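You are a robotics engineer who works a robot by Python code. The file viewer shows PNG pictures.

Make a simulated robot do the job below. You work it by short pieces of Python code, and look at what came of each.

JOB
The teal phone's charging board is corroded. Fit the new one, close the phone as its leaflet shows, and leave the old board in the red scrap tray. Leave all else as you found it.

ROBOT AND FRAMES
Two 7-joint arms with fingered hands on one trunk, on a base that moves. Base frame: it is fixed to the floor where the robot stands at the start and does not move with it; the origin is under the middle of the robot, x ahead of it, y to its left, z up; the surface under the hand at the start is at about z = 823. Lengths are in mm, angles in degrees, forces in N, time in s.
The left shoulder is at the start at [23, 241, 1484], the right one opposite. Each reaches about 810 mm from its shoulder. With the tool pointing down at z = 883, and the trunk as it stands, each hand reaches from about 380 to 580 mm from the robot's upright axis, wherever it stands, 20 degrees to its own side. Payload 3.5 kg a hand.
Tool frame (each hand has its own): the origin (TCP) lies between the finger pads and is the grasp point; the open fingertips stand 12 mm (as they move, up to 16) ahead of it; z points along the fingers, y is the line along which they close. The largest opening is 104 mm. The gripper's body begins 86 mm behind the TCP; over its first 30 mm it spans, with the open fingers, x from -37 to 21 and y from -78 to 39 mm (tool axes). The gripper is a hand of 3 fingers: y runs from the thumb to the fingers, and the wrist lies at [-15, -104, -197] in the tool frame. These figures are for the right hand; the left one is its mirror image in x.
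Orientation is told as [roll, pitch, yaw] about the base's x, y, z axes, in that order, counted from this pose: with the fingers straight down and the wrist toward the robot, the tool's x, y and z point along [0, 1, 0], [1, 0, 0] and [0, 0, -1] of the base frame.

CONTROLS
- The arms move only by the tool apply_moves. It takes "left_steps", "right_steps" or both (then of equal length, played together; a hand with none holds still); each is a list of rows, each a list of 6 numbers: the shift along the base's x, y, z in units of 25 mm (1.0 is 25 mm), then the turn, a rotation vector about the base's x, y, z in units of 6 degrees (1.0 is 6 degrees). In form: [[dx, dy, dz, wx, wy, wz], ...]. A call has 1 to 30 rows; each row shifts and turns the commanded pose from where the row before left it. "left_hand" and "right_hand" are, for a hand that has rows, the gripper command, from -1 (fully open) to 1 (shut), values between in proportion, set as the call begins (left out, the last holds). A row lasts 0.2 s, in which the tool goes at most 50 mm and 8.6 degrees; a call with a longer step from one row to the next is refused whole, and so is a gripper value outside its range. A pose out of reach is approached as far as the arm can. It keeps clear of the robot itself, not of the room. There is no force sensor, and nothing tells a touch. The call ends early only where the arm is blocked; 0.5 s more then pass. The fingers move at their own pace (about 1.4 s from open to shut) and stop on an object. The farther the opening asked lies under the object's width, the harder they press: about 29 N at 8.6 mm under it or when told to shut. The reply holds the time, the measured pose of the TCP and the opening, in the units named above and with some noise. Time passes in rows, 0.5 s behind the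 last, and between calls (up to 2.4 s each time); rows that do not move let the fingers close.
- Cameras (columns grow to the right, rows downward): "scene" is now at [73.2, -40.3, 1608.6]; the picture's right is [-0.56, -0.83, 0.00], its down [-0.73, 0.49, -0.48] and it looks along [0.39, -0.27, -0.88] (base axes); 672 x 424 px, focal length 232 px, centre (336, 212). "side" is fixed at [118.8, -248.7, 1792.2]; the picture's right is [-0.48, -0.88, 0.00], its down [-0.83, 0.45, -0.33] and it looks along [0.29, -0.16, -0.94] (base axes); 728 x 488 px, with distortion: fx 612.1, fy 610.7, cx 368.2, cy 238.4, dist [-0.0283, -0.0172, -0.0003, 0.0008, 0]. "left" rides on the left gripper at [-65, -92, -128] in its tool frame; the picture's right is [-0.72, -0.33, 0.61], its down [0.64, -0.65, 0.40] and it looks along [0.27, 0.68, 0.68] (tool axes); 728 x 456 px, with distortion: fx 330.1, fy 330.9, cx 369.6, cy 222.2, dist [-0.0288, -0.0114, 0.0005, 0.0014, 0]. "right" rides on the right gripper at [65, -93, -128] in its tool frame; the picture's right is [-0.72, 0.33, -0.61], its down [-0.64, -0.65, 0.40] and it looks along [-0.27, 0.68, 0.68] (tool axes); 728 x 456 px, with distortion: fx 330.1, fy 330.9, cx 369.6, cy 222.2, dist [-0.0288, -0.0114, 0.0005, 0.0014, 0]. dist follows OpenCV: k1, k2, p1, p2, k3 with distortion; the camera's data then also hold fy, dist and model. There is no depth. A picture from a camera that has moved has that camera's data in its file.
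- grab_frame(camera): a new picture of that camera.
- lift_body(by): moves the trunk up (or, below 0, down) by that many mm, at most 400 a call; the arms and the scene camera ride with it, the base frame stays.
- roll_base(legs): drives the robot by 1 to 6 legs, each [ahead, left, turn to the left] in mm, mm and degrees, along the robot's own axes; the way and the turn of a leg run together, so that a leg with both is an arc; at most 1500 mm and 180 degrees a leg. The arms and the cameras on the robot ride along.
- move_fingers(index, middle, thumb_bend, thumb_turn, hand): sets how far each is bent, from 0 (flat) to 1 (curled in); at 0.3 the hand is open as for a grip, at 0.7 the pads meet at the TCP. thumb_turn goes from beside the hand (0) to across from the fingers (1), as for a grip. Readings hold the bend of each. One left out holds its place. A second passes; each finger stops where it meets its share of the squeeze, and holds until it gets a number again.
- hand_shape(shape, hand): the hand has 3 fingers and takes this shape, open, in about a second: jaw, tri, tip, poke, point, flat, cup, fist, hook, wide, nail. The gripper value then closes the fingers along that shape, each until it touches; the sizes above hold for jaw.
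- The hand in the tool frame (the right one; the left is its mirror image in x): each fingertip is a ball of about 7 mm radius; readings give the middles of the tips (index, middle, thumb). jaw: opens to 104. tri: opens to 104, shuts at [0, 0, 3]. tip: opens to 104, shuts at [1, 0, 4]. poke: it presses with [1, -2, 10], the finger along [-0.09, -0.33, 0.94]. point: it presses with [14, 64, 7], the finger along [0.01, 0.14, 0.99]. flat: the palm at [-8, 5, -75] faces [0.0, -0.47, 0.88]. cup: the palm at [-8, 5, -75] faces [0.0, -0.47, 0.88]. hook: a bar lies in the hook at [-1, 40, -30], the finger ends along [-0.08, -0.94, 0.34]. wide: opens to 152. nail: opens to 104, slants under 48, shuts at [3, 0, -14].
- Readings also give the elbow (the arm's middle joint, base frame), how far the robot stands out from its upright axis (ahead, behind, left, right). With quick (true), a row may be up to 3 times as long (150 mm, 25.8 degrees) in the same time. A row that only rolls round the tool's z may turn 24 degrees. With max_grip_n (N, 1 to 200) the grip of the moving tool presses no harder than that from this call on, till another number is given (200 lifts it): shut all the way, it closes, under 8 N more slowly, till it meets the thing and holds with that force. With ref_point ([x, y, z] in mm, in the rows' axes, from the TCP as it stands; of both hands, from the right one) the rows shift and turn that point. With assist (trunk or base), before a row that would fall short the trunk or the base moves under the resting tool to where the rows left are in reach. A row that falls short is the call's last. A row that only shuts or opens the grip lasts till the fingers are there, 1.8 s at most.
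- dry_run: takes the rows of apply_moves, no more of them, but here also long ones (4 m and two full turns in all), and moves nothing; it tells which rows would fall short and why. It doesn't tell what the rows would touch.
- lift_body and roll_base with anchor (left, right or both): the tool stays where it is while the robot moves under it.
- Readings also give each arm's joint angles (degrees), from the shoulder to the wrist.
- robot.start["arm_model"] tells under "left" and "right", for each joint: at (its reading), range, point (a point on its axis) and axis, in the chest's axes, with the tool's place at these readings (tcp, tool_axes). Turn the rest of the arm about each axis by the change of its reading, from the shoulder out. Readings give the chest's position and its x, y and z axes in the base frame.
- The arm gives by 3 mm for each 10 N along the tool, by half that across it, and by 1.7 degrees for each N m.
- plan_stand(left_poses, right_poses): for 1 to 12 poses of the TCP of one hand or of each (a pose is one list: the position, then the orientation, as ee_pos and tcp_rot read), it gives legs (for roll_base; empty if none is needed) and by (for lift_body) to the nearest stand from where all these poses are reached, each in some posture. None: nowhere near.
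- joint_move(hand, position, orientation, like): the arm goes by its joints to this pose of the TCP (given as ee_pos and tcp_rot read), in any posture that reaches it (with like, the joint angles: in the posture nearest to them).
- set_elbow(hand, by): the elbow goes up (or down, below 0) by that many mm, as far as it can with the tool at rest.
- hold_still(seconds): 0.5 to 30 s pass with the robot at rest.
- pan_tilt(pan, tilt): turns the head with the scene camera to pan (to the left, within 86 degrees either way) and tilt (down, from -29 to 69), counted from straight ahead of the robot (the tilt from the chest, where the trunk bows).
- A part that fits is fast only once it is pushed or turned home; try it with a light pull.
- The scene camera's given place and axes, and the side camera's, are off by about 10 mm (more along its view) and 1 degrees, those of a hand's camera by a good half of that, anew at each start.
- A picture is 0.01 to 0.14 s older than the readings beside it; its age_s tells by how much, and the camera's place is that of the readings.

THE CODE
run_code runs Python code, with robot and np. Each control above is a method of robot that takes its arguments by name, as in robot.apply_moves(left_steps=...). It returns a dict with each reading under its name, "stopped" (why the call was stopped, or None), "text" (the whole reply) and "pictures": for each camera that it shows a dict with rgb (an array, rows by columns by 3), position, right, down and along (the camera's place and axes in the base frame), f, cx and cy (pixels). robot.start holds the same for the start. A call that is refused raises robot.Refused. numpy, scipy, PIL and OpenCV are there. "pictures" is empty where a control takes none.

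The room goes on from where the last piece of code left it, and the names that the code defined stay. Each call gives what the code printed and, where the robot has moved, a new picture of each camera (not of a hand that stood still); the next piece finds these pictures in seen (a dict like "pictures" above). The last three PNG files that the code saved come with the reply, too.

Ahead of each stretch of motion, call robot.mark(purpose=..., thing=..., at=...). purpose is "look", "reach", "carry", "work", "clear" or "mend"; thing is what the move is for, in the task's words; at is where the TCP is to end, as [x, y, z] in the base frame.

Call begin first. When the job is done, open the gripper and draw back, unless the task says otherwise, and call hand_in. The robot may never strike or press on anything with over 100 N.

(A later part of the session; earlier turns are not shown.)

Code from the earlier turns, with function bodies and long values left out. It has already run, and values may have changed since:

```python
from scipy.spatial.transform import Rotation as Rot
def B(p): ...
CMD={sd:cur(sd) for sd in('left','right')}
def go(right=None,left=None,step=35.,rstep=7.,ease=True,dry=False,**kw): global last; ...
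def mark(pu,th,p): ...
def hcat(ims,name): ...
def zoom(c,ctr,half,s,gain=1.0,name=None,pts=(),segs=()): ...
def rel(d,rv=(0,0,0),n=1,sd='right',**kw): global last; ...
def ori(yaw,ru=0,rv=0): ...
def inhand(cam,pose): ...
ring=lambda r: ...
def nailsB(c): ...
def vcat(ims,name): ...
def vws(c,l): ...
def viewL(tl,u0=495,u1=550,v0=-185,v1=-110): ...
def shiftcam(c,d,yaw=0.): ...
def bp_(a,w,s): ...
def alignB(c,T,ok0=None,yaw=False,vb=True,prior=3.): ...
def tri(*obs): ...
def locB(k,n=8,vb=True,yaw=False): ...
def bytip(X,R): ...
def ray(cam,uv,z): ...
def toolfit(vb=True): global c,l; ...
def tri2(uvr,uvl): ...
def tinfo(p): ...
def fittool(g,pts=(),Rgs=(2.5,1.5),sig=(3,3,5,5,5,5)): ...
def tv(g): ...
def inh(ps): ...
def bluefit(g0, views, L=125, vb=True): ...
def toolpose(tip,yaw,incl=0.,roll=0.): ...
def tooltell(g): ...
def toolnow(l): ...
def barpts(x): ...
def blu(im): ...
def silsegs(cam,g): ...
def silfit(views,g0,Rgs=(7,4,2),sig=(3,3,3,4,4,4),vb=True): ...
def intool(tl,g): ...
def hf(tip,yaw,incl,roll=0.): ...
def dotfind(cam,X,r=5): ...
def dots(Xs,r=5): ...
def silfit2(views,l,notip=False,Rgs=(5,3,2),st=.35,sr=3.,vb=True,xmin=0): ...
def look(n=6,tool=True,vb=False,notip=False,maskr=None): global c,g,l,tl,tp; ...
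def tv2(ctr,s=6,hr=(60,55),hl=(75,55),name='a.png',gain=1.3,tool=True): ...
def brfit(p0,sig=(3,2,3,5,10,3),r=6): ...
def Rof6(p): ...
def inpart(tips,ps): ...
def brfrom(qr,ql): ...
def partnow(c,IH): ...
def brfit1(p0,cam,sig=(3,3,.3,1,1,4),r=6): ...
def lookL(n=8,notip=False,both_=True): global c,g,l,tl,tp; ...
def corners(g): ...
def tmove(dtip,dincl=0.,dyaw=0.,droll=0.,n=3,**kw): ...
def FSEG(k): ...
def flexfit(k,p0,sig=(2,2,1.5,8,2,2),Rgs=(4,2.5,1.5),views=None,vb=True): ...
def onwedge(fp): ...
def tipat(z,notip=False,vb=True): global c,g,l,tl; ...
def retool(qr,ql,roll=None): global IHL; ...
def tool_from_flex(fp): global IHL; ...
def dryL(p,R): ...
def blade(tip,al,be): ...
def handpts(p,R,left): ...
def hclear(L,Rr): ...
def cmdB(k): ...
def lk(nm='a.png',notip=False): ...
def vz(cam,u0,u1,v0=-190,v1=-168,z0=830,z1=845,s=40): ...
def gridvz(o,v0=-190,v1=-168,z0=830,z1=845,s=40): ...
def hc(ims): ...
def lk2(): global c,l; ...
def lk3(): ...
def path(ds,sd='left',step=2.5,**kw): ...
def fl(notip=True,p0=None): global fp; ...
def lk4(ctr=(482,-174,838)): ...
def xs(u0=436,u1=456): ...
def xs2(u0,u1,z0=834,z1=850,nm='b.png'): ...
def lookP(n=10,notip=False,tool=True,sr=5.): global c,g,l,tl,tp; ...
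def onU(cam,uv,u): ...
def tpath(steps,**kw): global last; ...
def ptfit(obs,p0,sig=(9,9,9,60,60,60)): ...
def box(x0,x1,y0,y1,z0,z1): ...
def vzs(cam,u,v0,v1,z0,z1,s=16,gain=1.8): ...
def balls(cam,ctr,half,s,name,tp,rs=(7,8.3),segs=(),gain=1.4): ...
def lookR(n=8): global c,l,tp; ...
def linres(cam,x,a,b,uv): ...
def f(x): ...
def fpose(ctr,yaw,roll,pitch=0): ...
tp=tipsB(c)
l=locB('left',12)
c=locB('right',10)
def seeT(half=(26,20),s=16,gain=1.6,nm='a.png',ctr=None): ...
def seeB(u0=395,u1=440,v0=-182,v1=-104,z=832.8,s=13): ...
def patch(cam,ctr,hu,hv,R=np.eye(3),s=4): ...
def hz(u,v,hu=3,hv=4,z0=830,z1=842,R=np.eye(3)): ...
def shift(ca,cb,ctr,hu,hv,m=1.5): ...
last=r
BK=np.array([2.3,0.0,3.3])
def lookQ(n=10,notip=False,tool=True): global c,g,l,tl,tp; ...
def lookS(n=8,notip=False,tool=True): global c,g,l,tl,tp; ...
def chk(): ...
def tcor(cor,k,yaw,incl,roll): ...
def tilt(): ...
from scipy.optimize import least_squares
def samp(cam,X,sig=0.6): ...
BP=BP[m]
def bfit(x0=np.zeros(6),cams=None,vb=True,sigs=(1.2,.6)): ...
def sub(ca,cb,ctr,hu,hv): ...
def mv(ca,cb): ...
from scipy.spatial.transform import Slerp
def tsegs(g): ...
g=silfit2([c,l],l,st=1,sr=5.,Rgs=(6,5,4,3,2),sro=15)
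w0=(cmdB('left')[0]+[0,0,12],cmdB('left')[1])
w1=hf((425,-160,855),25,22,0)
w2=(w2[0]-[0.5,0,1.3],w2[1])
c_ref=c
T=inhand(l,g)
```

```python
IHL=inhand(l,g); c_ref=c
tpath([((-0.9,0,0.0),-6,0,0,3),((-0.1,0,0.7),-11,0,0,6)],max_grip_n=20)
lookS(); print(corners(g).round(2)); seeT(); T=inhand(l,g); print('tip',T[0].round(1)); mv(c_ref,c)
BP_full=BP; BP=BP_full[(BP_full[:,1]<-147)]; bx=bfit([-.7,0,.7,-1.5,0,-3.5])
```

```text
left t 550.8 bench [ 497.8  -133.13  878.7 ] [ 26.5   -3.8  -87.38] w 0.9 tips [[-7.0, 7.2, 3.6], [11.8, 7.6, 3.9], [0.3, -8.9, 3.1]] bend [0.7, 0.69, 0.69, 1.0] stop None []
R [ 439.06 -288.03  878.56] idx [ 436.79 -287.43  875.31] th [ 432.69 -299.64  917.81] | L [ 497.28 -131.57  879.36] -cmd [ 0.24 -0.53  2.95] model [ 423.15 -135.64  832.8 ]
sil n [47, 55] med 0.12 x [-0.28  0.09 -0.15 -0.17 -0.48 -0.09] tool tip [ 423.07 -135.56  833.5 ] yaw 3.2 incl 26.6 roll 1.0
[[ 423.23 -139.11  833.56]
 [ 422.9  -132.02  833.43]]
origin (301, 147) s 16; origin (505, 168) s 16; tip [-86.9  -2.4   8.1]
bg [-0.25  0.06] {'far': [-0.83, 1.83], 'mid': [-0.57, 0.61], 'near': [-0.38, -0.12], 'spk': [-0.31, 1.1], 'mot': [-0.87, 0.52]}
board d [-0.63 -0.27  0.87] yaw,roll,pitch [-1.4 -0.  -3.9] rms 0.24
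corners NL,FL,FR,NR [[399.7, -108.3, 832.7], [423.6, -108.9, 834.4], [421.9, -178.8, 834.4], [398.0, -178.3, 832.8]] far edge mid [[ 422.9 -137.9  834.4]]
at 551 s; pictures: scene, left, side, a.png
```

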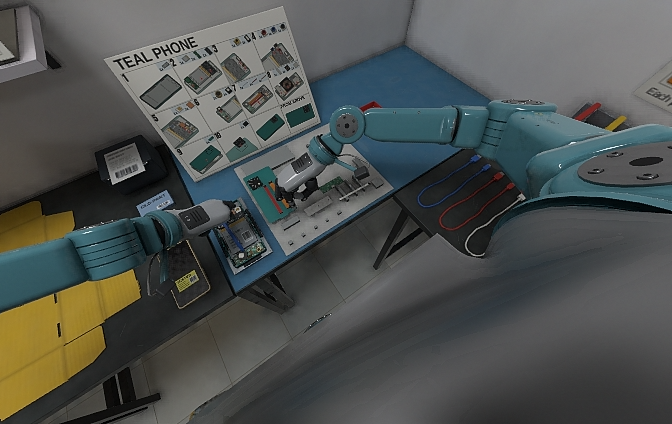

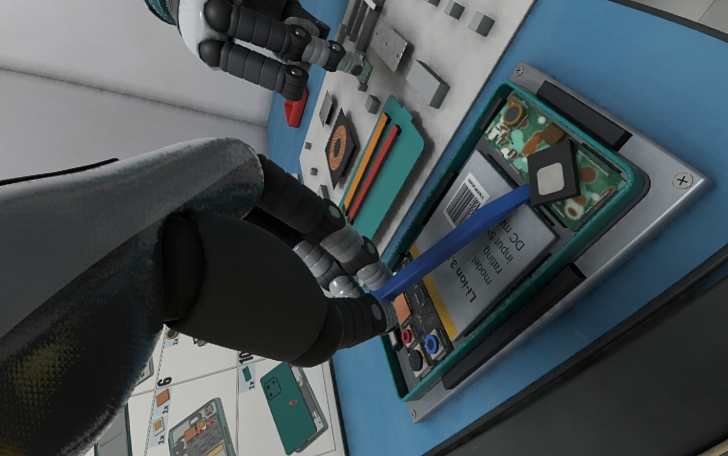

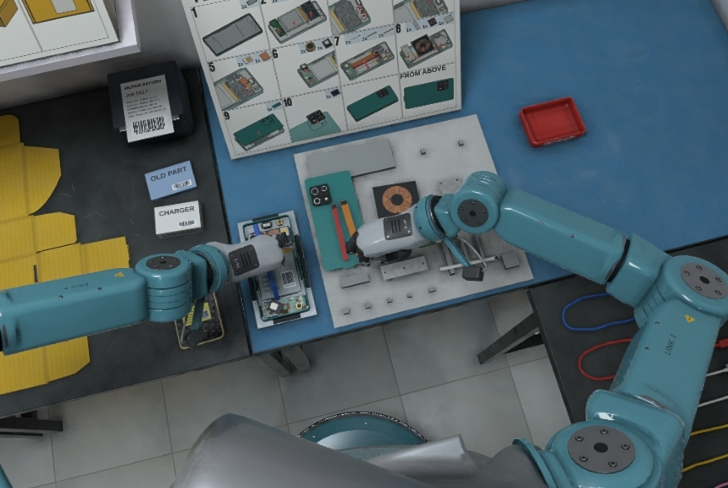

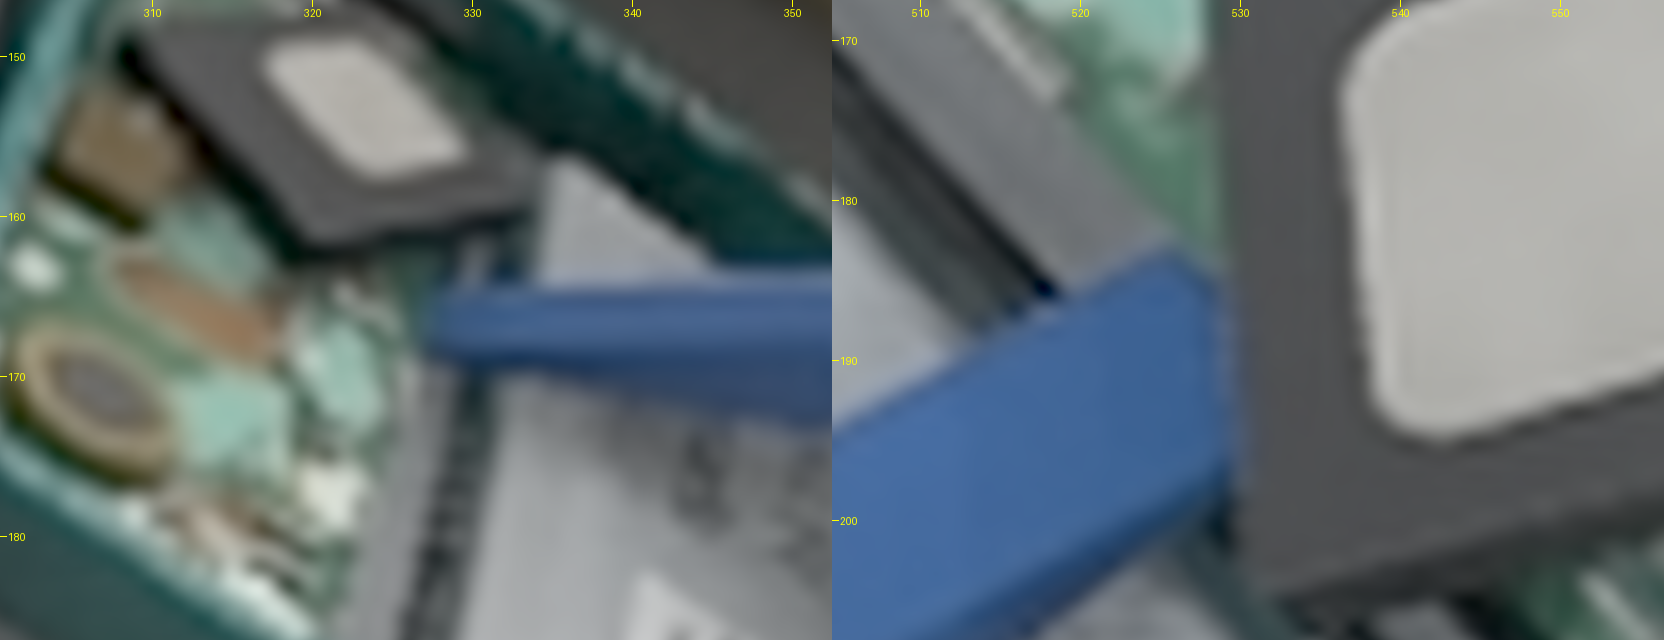

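```python
IHL=inhand(l,g); c_ref=c
tpath([((-0.7,0,1.7),-13,0,0,7)],max_grip_n=20)
lookS(); print(corners(g).round(2)); seeT(); T=inhand(l,g); print('tip',T[0].round(1))
bx=bfit(bx+[0,0,.6,0,0,-3])
```

```text
left t 552.9 bench [ 504.76 -131.29  861.8 ] [ 12.9   -3.5  -86.68] w 1.5 tips [[-8.2, 5.0, 2.6], [11.3, 6.9, 4.1], [-1.6, -9.9, 2.8]] bend [0.7, 0.7, 0.69, 1.0] stop None []
R [ 438.87 -288.4   878.65] idx [ 436.61 -287.8   875.39] th [ 432.49 -300.03  917.88] | L [ 504.25 -130.15  861.96] -cmd [-0.31  0.44  1.82] model [ 421.36 -134.21  834.76]
sil n [53, 58] med 0.18 x [ 2.11 -0.37 -0.34 -2.44 -3.12 -1.38] tool tip [ 418.05 -131.6   839.01] yaw 1.5 incl 9.9 roll -1.8
[[ 418.17 -135.14  838.9 ]
 [ 417.94 -128.05  839.12]]
origin (301, 138) s 16; origin (510, 162) s 16; tip [-89.   -4.9   3.1]
board d [-0.74 -0.55  0.21] yaw,roll,pitch [-1.9  1.1 -1.4] rms 0.29
corners NL,FL,FR,NR [[399.9, -108.5, 833.3], [423.9, -109.3, 833.9], [421.5, -179.2, 832.5], [397.6, -178.4, 831.9]] far edge mid [[ 422.9 -138.3  833.3]]
at 553 s; pictures: scene, left, side, a.png
```

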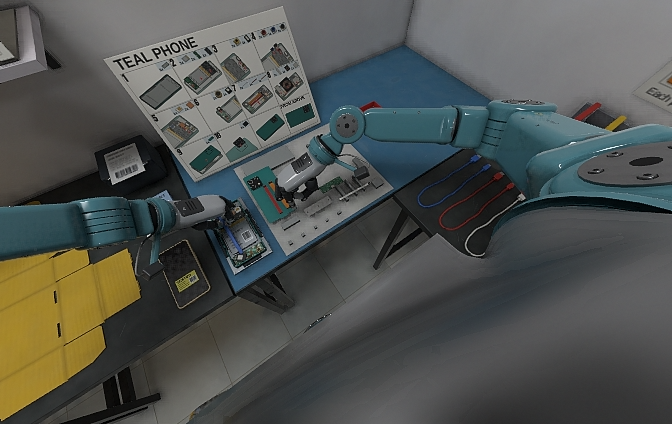

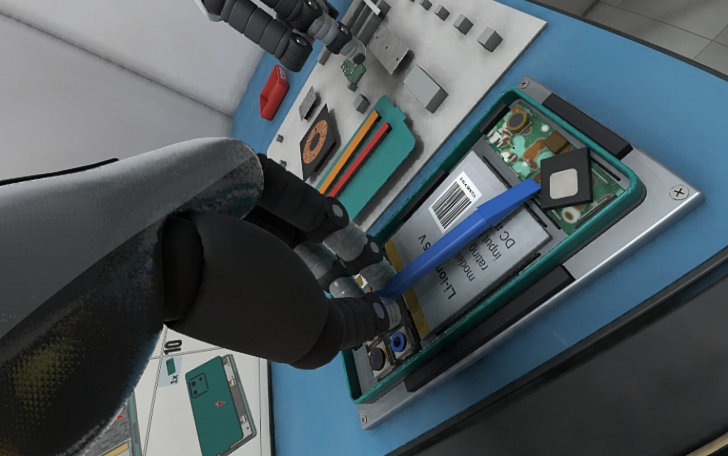

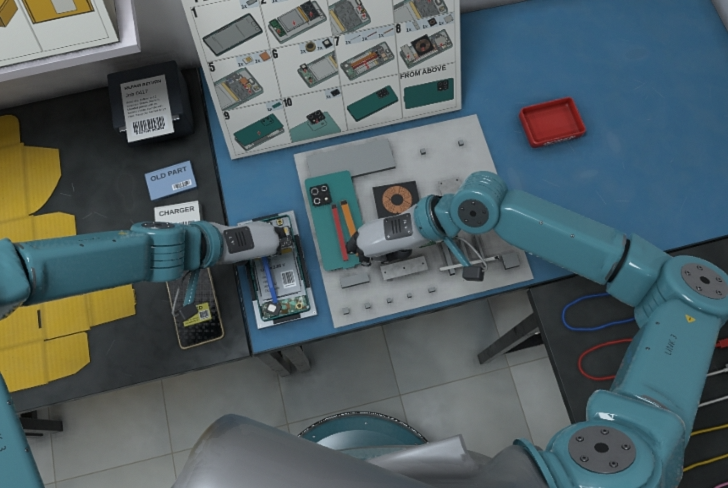

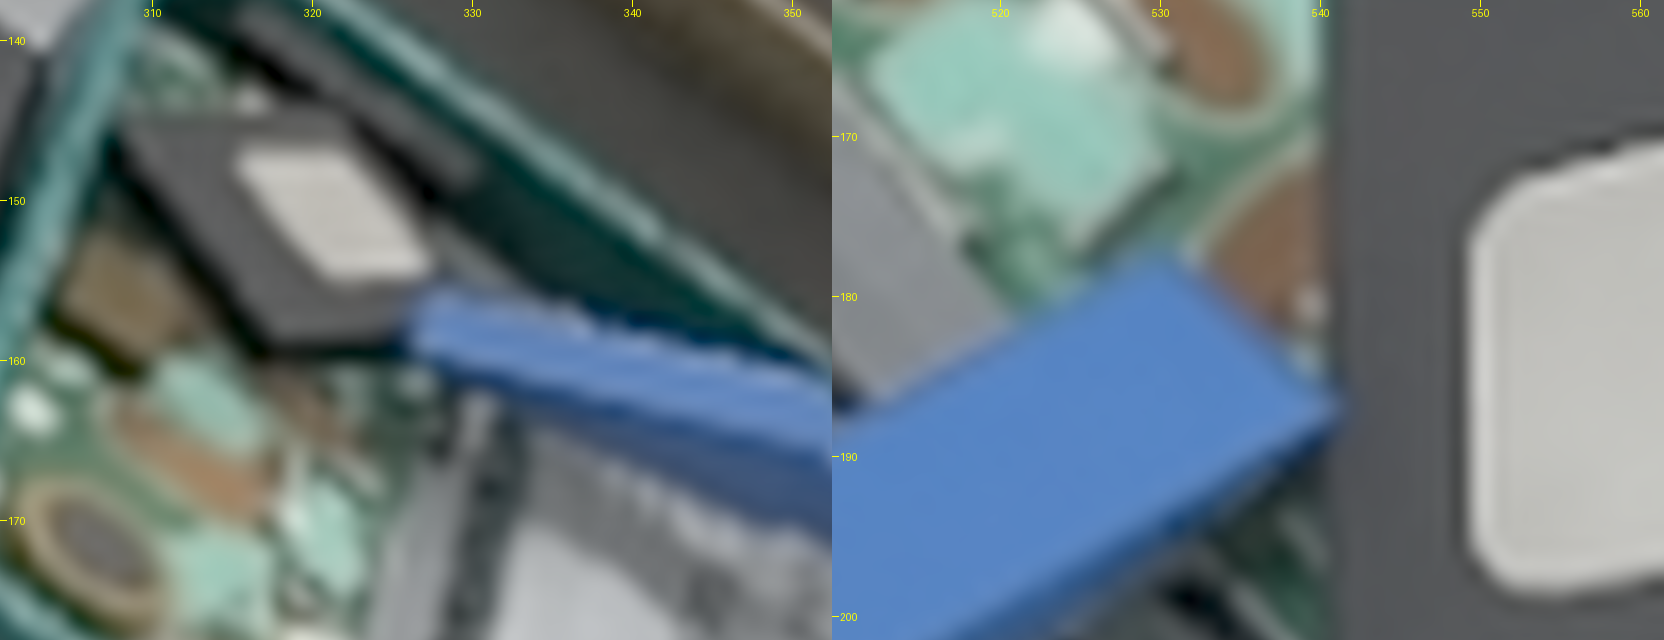

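```python
seeB(392,440,-184,-102,832.7,12); chk(); mv(c_ref,c)
hcat([zoom(c,(411,-140,834),(30,30),12,gain=1.8),zoom(l,(411,-140,834),(72,72),5,gain=1.6)],'a.png')
```

```text
spk (array([ 0.9, -3. ]), 0.57) (array([ 1.1, -1.7]), 0.87)
board (array([-0.9, -0.5]), 0.97) (array([-0.8, -0.5]), 0.96)
motor (array([-1.4, -0.4]), 0.88) (array([-1.6, -0.7]), 0.94)
batt (array([ 0.2, -0.8]), 0.6) (array([-0.1,  0. ]), 0.88)
bg [ 0.09 -0.18] {'far': [-0.68, -2.4], 'mid': [-0.1, -1.78], 'near': [-0.25, 0.17], 'spk': [-2.62, 1.67], 'mot': [-0.28, -0.69]}
origin (286, 131) s 12; origin (471, 90) s 5;
at 553 s; pictures: b.png, a.png
```

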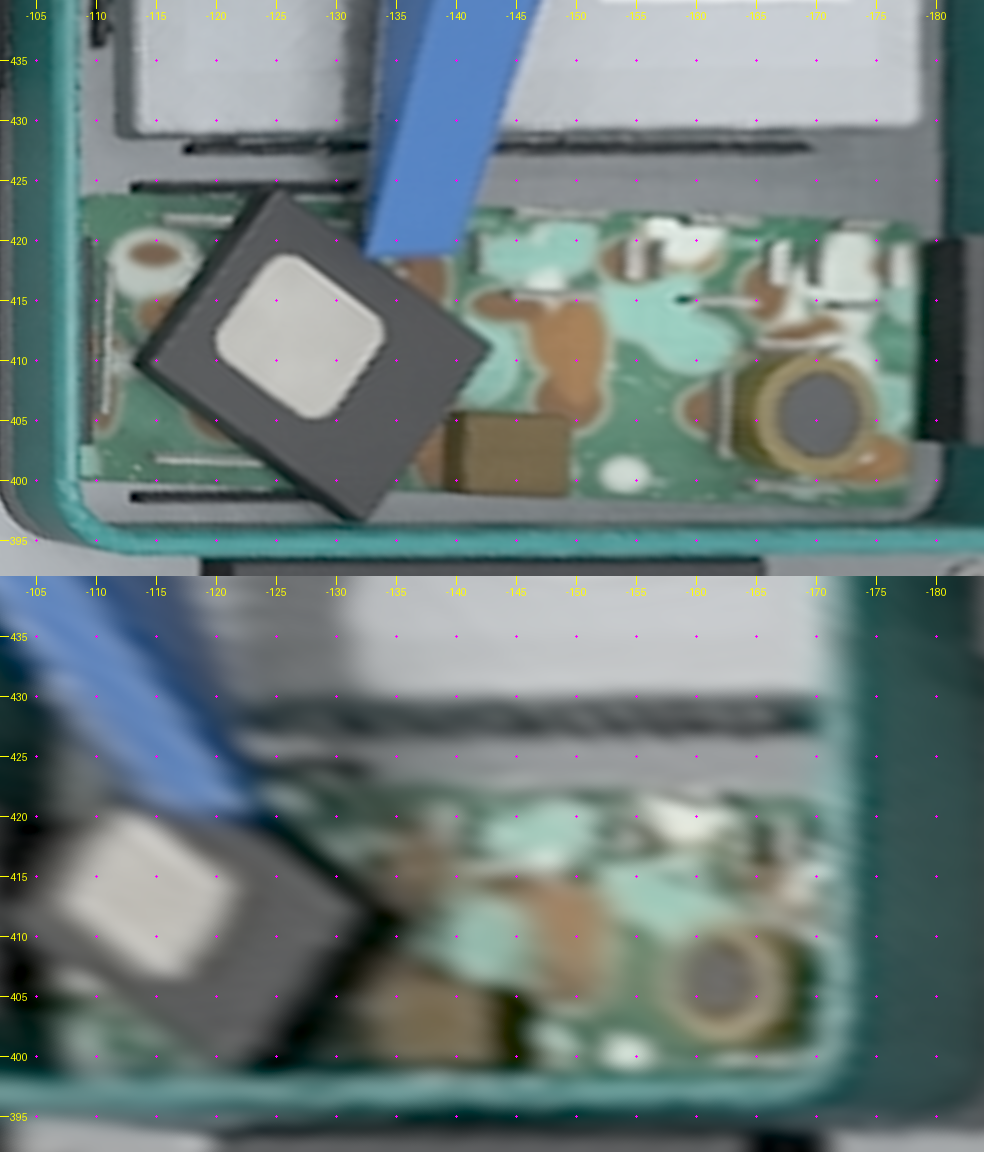

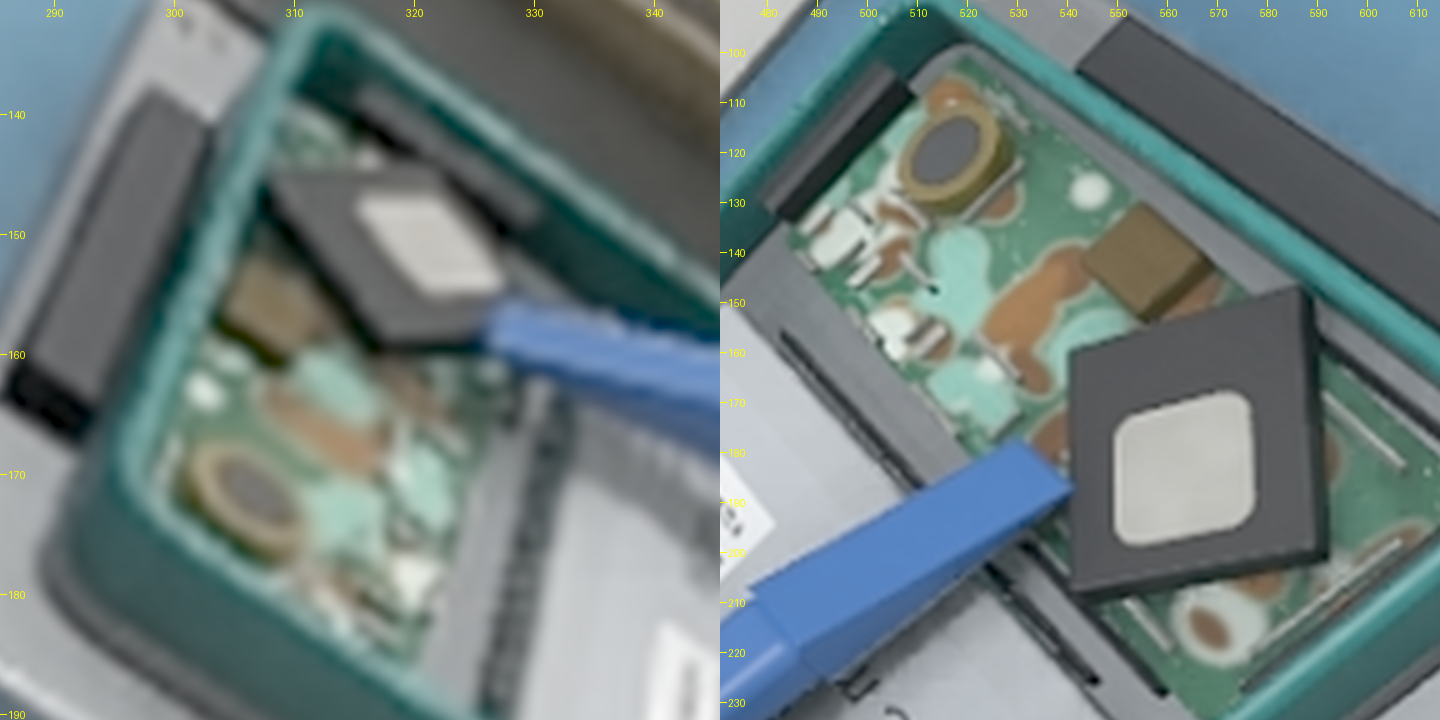

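```python
hcat([zoom(c,(405,-142,835),(16,16),22,gain=1.9),zoom(l,(405,-142,835),(32,32),11,gain=1.7)],'a.png')
IHL=inhand(l,g)
for ty,tr in((0,0),(20,0),(20,8)):
    L=hf((421.5,-145,832),ty,33,tr)
    out=[]
    for yw in(30,60,90):
        for ru,rv in((25,-10),(35,-10),(35,-20),(45,-10),(45,-25)):
            R=ori(yw,ru,rv); out.append((yw,ru,rv,int(hclear(L,(np.array([409,-147,841])-R@BK,R))[0])))
    print(ty,tr,out)
```

```text
origin (295, 142) s 22; origin (519, 116) s 11; 0 0 [(30, 25, -10, 1), (30, 35, -10, 1), (30, 35, -20, 6), (30, 45, -10, 1), (30, 45, -25, 9), (60, 25, -10, -5), (60, 35, -10, 8), (60, 35, -20, 19), (60, 45, -10, 9), (60, 45, -25, 20), (90, 25, -10, -8), (90, 35, -10, 6), (90, 35, -20, 17), (90, 45, -10, 15), (90, 45, -25, 35)]
20 0 [(30, 25, -10, 4), (30, 35, -10, 5), (30, 35, -20, 11), (30, 45, -10, 7), (30, 45, -25, 17), (60, 25, -10, -2), (60, 35, -10, 13), (60, 35, -20, 21), (60, 45, -10, 13), (60, 45, -25, 25), (90, 25, -10, -5), (90, 35, -10, 10), (90, 35, -20, 21), (90, 45, -10, 26), (90, 45, -25, 35)]
20 8 [(30, 25, -10, 2), (30, 35, -10, 4), (30, 35, -20, 9), (30, 45, -10, 7), (30, 45, -25, 16), (60, 25, -10, 7), (60, 35, -10, 10), (60, 35, -20, 18), (60, 45, -10, 11), (60, 45, -25, 23), (90, 25, -10, 3), (90, 35, -10, 19), (90, 35, -20, 28), (90, 45, -10, 25), (90, 45, -25, 35)]
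at 553 s; pictures: a.png
```

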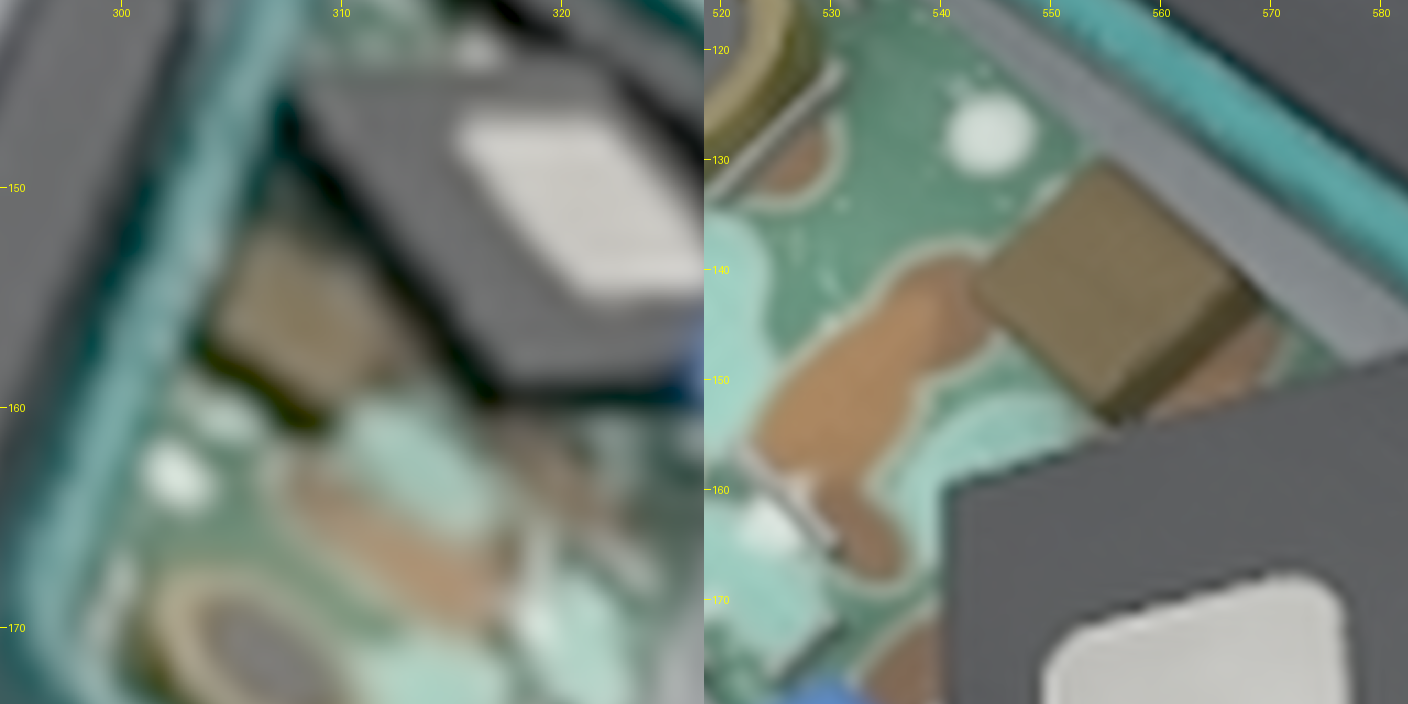

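```python
print('USB near-right',tri2((303.7,156.6),(554.8,129.8)),'far-right',tri2((309.5,159.8),(542.8,141.8)))
print([ray(l,q,835.4).round(1) for q in((554.8,129.8),(542.8,141.8),(554.2,152.3),(566.3,139.8))],[ray(l,q,832.7).round(1) for q in((556,154.3),(569,142.5))])
print('spk right',tri2((317,157.7),(540.5,160)),'near',tri2((307.7,145.0),(586.5,146.7)))
print(B(l['position']).round(0),B(c['position']).round(0), BK, last['text'][:50])
for yw,ru,rv in((90,40,-18),(75,40,-18),(60,40,-20)):
    R=ori(yw,ru,rv); p=np.array([411,-148,842])-R@BK
    print(yw,ru,rv,'cam',(p+R@[65,-93,-128]).round(0),'wrist',(p+R@[-15,-104,-197]).round(0),'finger dir',(R@[-.09,-.33,.94]).round(2),'push in hand',(R.T@[-.7,0,-.7]).round(2))
    go(right=[(p+[0,-30,30],R),(p,R)],dry=True)
```

```text
USB near-right (array([ 398.67, -147.47,  834.85]), [0.11, 0.11]) far-right (array([ 404.78, -146.95,  835.27]), [0.45, 0.45])
[array([ 398.8, -147. ,  835.4]), array([ 405.2, -146.9,  835.4]), array([ 405.5, -138.9,  835.4]), array([ 399.1, -139.3,  835.4])] [array([ 405.6, -139.5,  832.7]), array([ 399.1, -139.4,  832.7])]
spk right (array([ 410.36, -139.26,  837.23]), [0.68, 0.68]) near (array([ 397.24, -129.34,  837.03]), [0.33, 0.33])
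[408. -45. 961.] [ 360. -408.  983.] [2.3 0.  3.3] time_s: 552.9
left_ee_pos: [454.4, -256.0, 861.8]

90 40 -18 cam [ 324. -296.  860.] wrist [ 381. -356.  926.] finger dir [ 0.39  0.33 -0.86] push in hand [ 0.87 -0.37  0.31]
8 every row is in reach
right fingertips at the last pose, as now bent (base frame): [[361.0, -246.0, 840.0], [349.0, -280.0, 876.0], [338.0, -271.0, 868.0]]
75 40 -18 cam [ 301. -279.  866.] wrist [ 355. -354.  917.] finger dir [ 0.3   0.33 -0.89] push in hand [ 0.74 -0.58  0.31]
7 every row is in reach
right fingertips at the last pose, as now bent (base frame): [[361.0, -246.0, 840.0], [347.0, -282.0, 874.0], [337.0, -270.0, 869.0]]
60 40 -20 cam [ 280. -257.  873.] wrist [ 325. -346.  911.] finger dir [ 0.25  0.35 -0.9 ] push in hand [ 0.58 -0.75  0.28]
8 every row is in reach
right fingertips at the last pose, as now bent (base frame): [[361.0, -247.0, 840.0], [343.0, -283.0, 872.0], [336.0, -269.0, 869.0]]
at 553 s; pictures: scene, side
```

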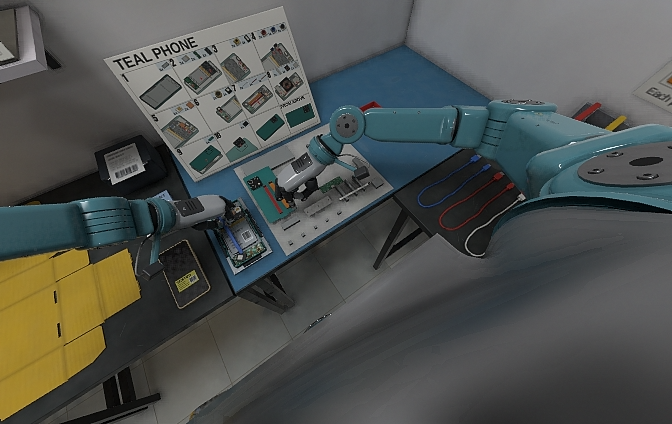

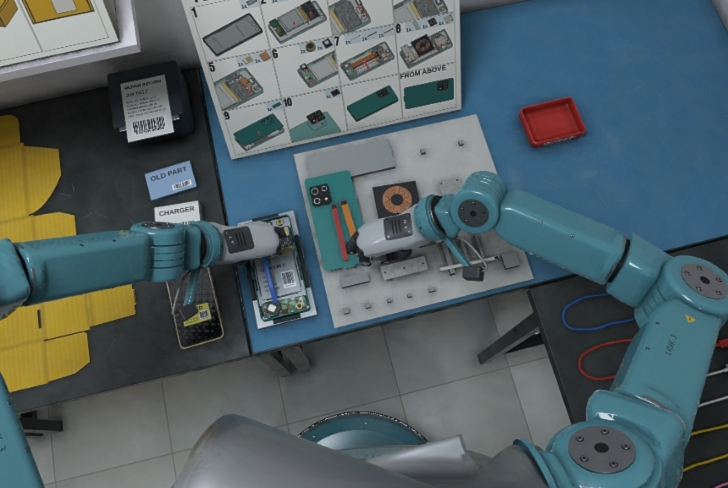

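```python
L=hf((429.5,-145,840),8,16,0)
for yw,ru,rv in((75,28,-8),(80,25,-8),(90,25,-8),(90,20,-8)):
    R=ori(yw,ru,rv); p=np.array([409,-147,841])-R@BK
    print(yw,ru,rv,'cam',(p+R@[65,-93,-128]).round(0),hclear(L,(p,R)),hclear(hf((419,-145,833),8,20,0),(p,R))[0],hclear(hf((421,-145,833),15,28,5),(p,R))[0])
```

```text
75 28 -8 cam [ 310. -271.  910.] (np.float64(31.0), (np.int64(3), np.int64(3)), array([ 488., -139.,  970.]), array([ 407., -190.,  936.])) 14.0 11.0
80 25 -8 cam [ 317. -273.  914.] (np.float64(28.0), (np.int64(3), np.int64(3)), array([ 488., -139.,  970.]), array([ 407., -184.,  939.])) 10.0 6.0
90 25 -8 cam [ 332. -285.  911.] (np.float64(28.0), (np.int64(3), np.int64(3)), array([ 488., -139.,  970.]), array([ 405., -182.,  939.])) 10.0 5.0
90 20 -8 cam [ 331. -278.  923.] (np.float64(24.0), (np.int64(3), np.int64(3)), array([ 488., -139.,  970.]), array([ 405., -173.,  942.])) 5.0 -2.0
at 553 s; pictures: none, as the robot has not moved
```

```python
c_far=c; l_ref=l
off=l['tcp']-B(CMD['left'][0]); L=hf((431,-145,840),6,14,0); L=(L[0]-off,L[1])
RP=ori(78,30,-11); pR=np.array([412.5,-148,853])-RP@BK
p0,Rn=cmdB('right'); sl=Slerp([0,1],Rot.from_matrix([Rn,RP]))
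print(hclear(L,(pR,RP)))
mark('reach','old charging board (fingertip behind its USB shell)',pR)
go(left=[(cmdB('left')[0]+[8,0,2],cmdB('left')[1]),L],right=[(np.array([422,-200,872.]),sl(.8).as_matrix()),(pR,RP)],step=20,rstep=5)
lookS(); print(corners(g).round(2)); T=inhand(l,g); print('tip',T[0].round(1))
hcat([balls(c,(410,-146,840),(45,36),9,None,tp),balls(l,(410,-146,840),(72,60),5,None,tp)],'a.png')
```

```text
(np.float64(35.0), (np.int64(3), np.int64(3)), array([ 494., -141.,  966.]), array([ 405., -193.,  947.]))
right t 555.2 bench [ 416.44 -147.41  851.8 ] [ -4.8  -31.5   79.02] w 0.2 tips [[2.2, -0.6, 3.3], [-9.5, -3.3, -47.6], [5.9, -2.8, -40.9]] bend [0.71, 0.93, 1.0, 1.0] stop None []
left t 555.2 bench [ 514.62 -137.68  869.2 ] [ 17.1   -5.3  -83.18] w 2.2 tips [[-2.4, 5.7, 2.9], [10.7, 7.0, 2.6], [-0.8, -10.5, 3.3]] bend [0.7, 0.7, 0.69, 1.0] stop None []
R [ 415.11 -148.33  852.95] idx [ 413.48 -146.68  849.67] th [ 401.44 -169.54  885.79] | L [ 514.54 -137.56  868.91] -cmd [-0.71 -0.3   1.64] model [ 430.66 -145.45  839.57]
sil n [5, 57] med 0.22 x [-1.64 -0.25  0.24  1.66  1.65  3.52] tool tip [ 433.72 -150.88  837.71] yaw 9.5 incl 15.7 roll 2.4
[[ 434.26 -154.38  837.86]
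 [ 433.18 -147.37  837.56]]
tip [-87.4   0.6   6. ]
origin (294, 243) s 9; origin (506, 81) s 5;
at 555 s; pictures: scene, right, left, side, a.png
```

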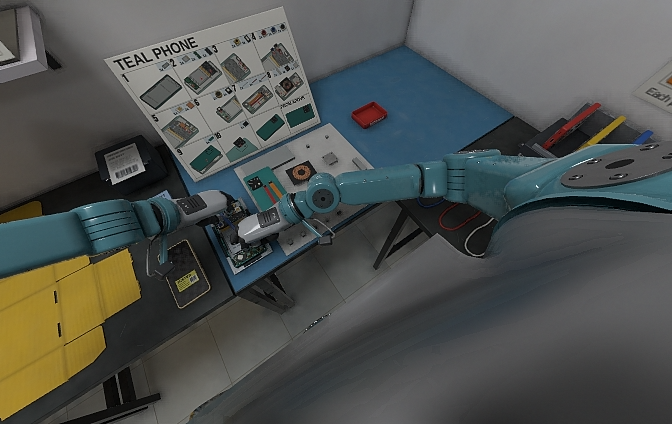

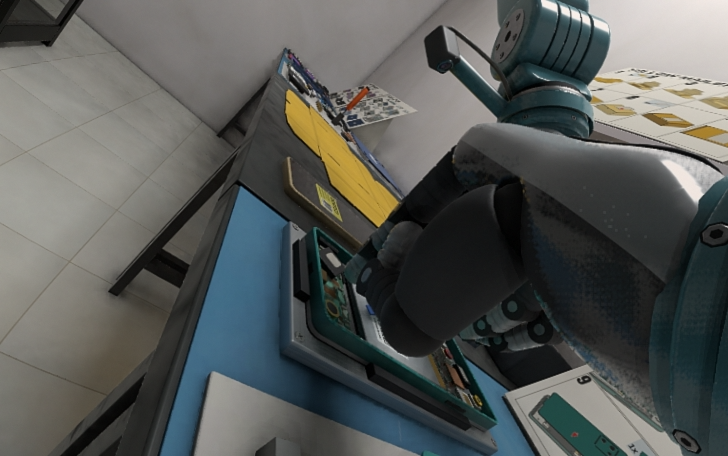

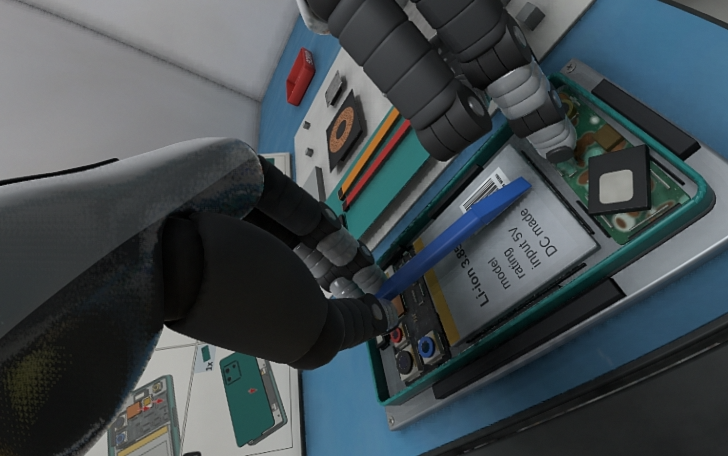

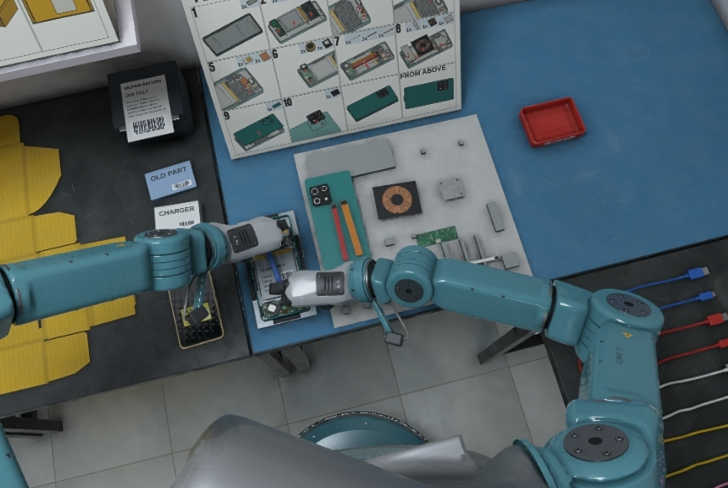

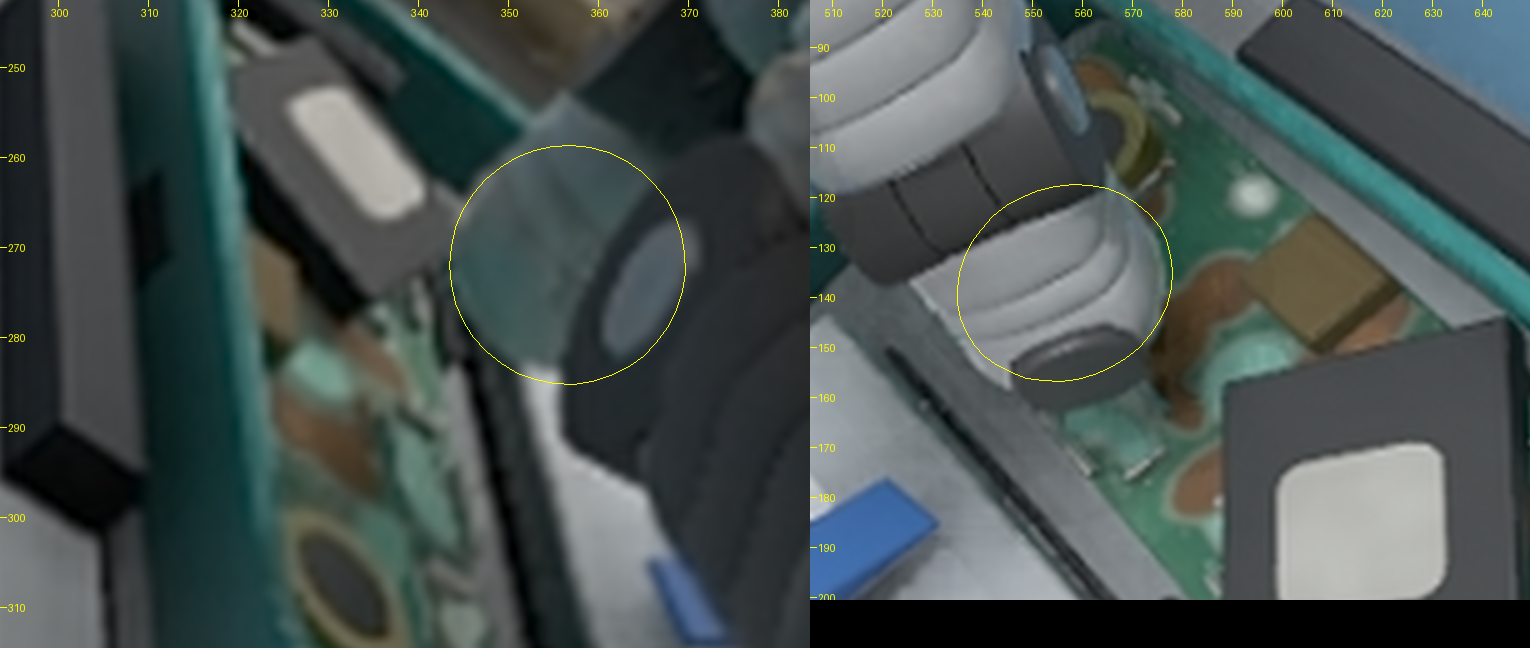

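```python
IHL=inhand(l,g)
rel(np.array([411.8,-147.8,841.3])-tp[0],n=3)
lookS(); 
hcat([balls(c,(410,-146,838),(36,30),11,None,tp),balls(l,(410,-146,838),(56,48),7,None,tp)],'a.png'); c_ref=c; l_ref=l
```

```text
right t 556.2 bench [ 414.72 -149.52  844.5 ] [ -4.9  -31.6   79.22] w 0.2 tips [[2.2, -0.6, 3.3], [-9.5, -3.3, -47.6], [5.9, -2.8, -40.9]] bend [0.71, 0.93, 1.0, 1.0] stop None []
R [ 413.63 -149.81  845.24] idx [ 412.   -148.18  841.95] th [ 399.96 -171.01  878.09] | L [ 514.58 -137.39  868.74] -cmd [-0.67 -0.13  1.46] model [ 433.77 -150.72  837.51]
sil n [56] med 0.12 x [-0.58  0.37  0.44 -2.95  0.72  0.63] tool tip [ 434.77 -151.8   836.99] yaw 10.2 incl 16.5 roll -0.2
origin (312, 242) s 11; origin (524, 95) s 7;
at 556 s; pictures: scene, right, side, a.png
```

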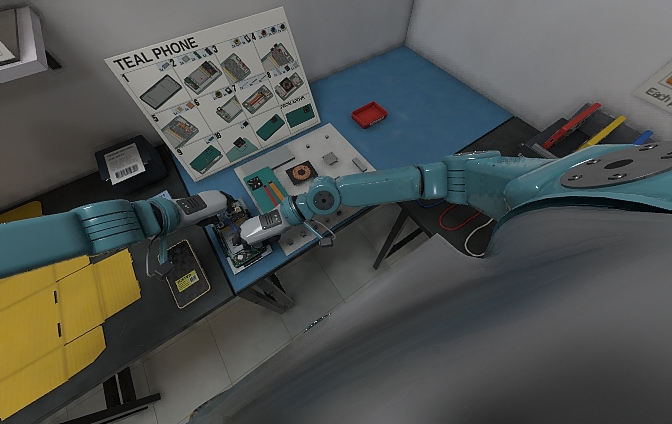

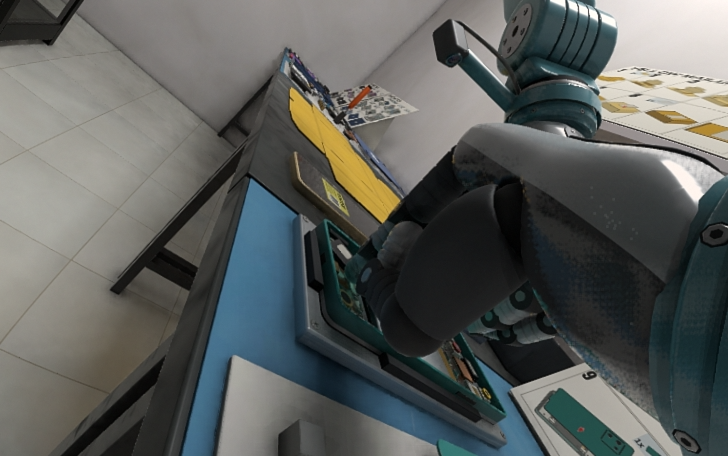

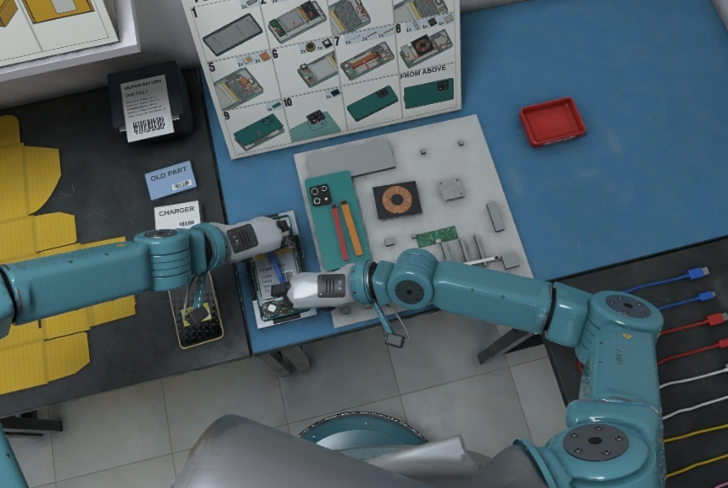

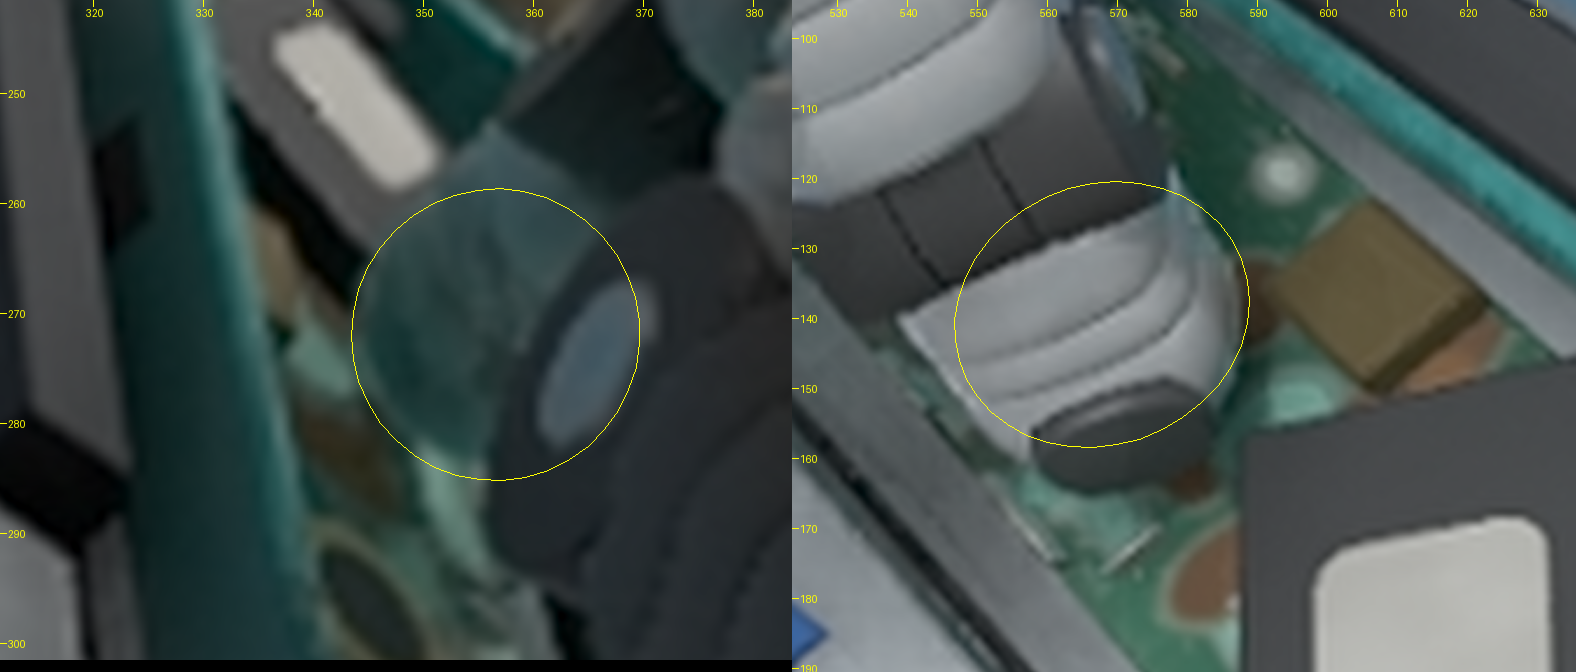

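```python
mark('work','old charging board (tip it up by its USB shell)',cmdB('right')[0]+[-4,0,-1])
path([(-1.0,0.7,-1.3),(-3.2,0,0)],sd='right',step=1.2)
def subL(ca,cb,ctr,hu,hv):
    uu,vv=np.meshgrid(np.arange(-hu,hu+.01,.25),np.arange(-hv,hv+.01,.25)); P=np.c_[uu.ravel(),vv.ravel(),0*uu.ravel()]+ctr
    r=samp(ca,P,.7); r=(r-r.mean(0)); r/=r.std()
    def f(x):
        s=samp(cb,P+[x[0],x[1],0],.7); s=s-s.mean(0); return (s/s.std()-r).ravel()
    best=min(((du,dv) for du in np.arange(-2,3.1,.5) for dv in np.arange(-6,2.1,.5)),key=lambda x:(f(x)**2).sum())
    return least_squares(f,np.array(best)+.01,loss='soft_l1',f_scale=.3).x.round(2)
def mvL(ca,cb): print({nm:subL(ca,cb,np.array(ctr),hu,hv).tolist() for nm,ctr,hu,hv in(('FL',(419,-114,832.7),3.5,3.5),('NL',(402,-117,832.7),2,5),('dot',(400.5,-153.7,832.7),2.3,2.5),('rib',(427.7,-119,832.7),2,4))})
lookS(); mvL(l_ref,l)
hcat([balls(c,(410,-146,838),(36,30),11,None,tp),balls(l,(412,-140,836),(70,60),6,None,tp)],'a.png')
```

```text
right t 557.5 bench [ 409.55 -147.16  843.6 ] [ -4.9  -31.6   79.22] w 0.2 tips [[2.2, -0.6, 3.3], [-9.5, -3.3, -47.6], [5.9, -2.8, -40.9]] bend [0.71, 0.93, 1.0, 1.0] stop None []
R [ 410.11 -147.34  844.18] idx [ 408.48 -145.7   840.9 ] th [ 396.41 -168.53  877.03] | L [ 514.54 -137.46  868.67] -cmd [-0.71 -0.2   1.39] model [ 433.72 -150.77  837.48]
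sil n [55] med 0.16 x [-0.6   0.38  0.44 -2.59  0.66  0.57] tool tip [ 434.69 -151.79  837.05] yaw 10.1 incl 16.4 roll 0.1
{'FL': [0.09, 0.16], 'NL': [-0.06, 0.33], 'dot': [-0.34, -0.11], 'rib': [-0.06, -0.04]}
origin (319, 247) s 11; origin (518, 98) s 6;
at 558 s; pictures: scene, right, side, a.png
```

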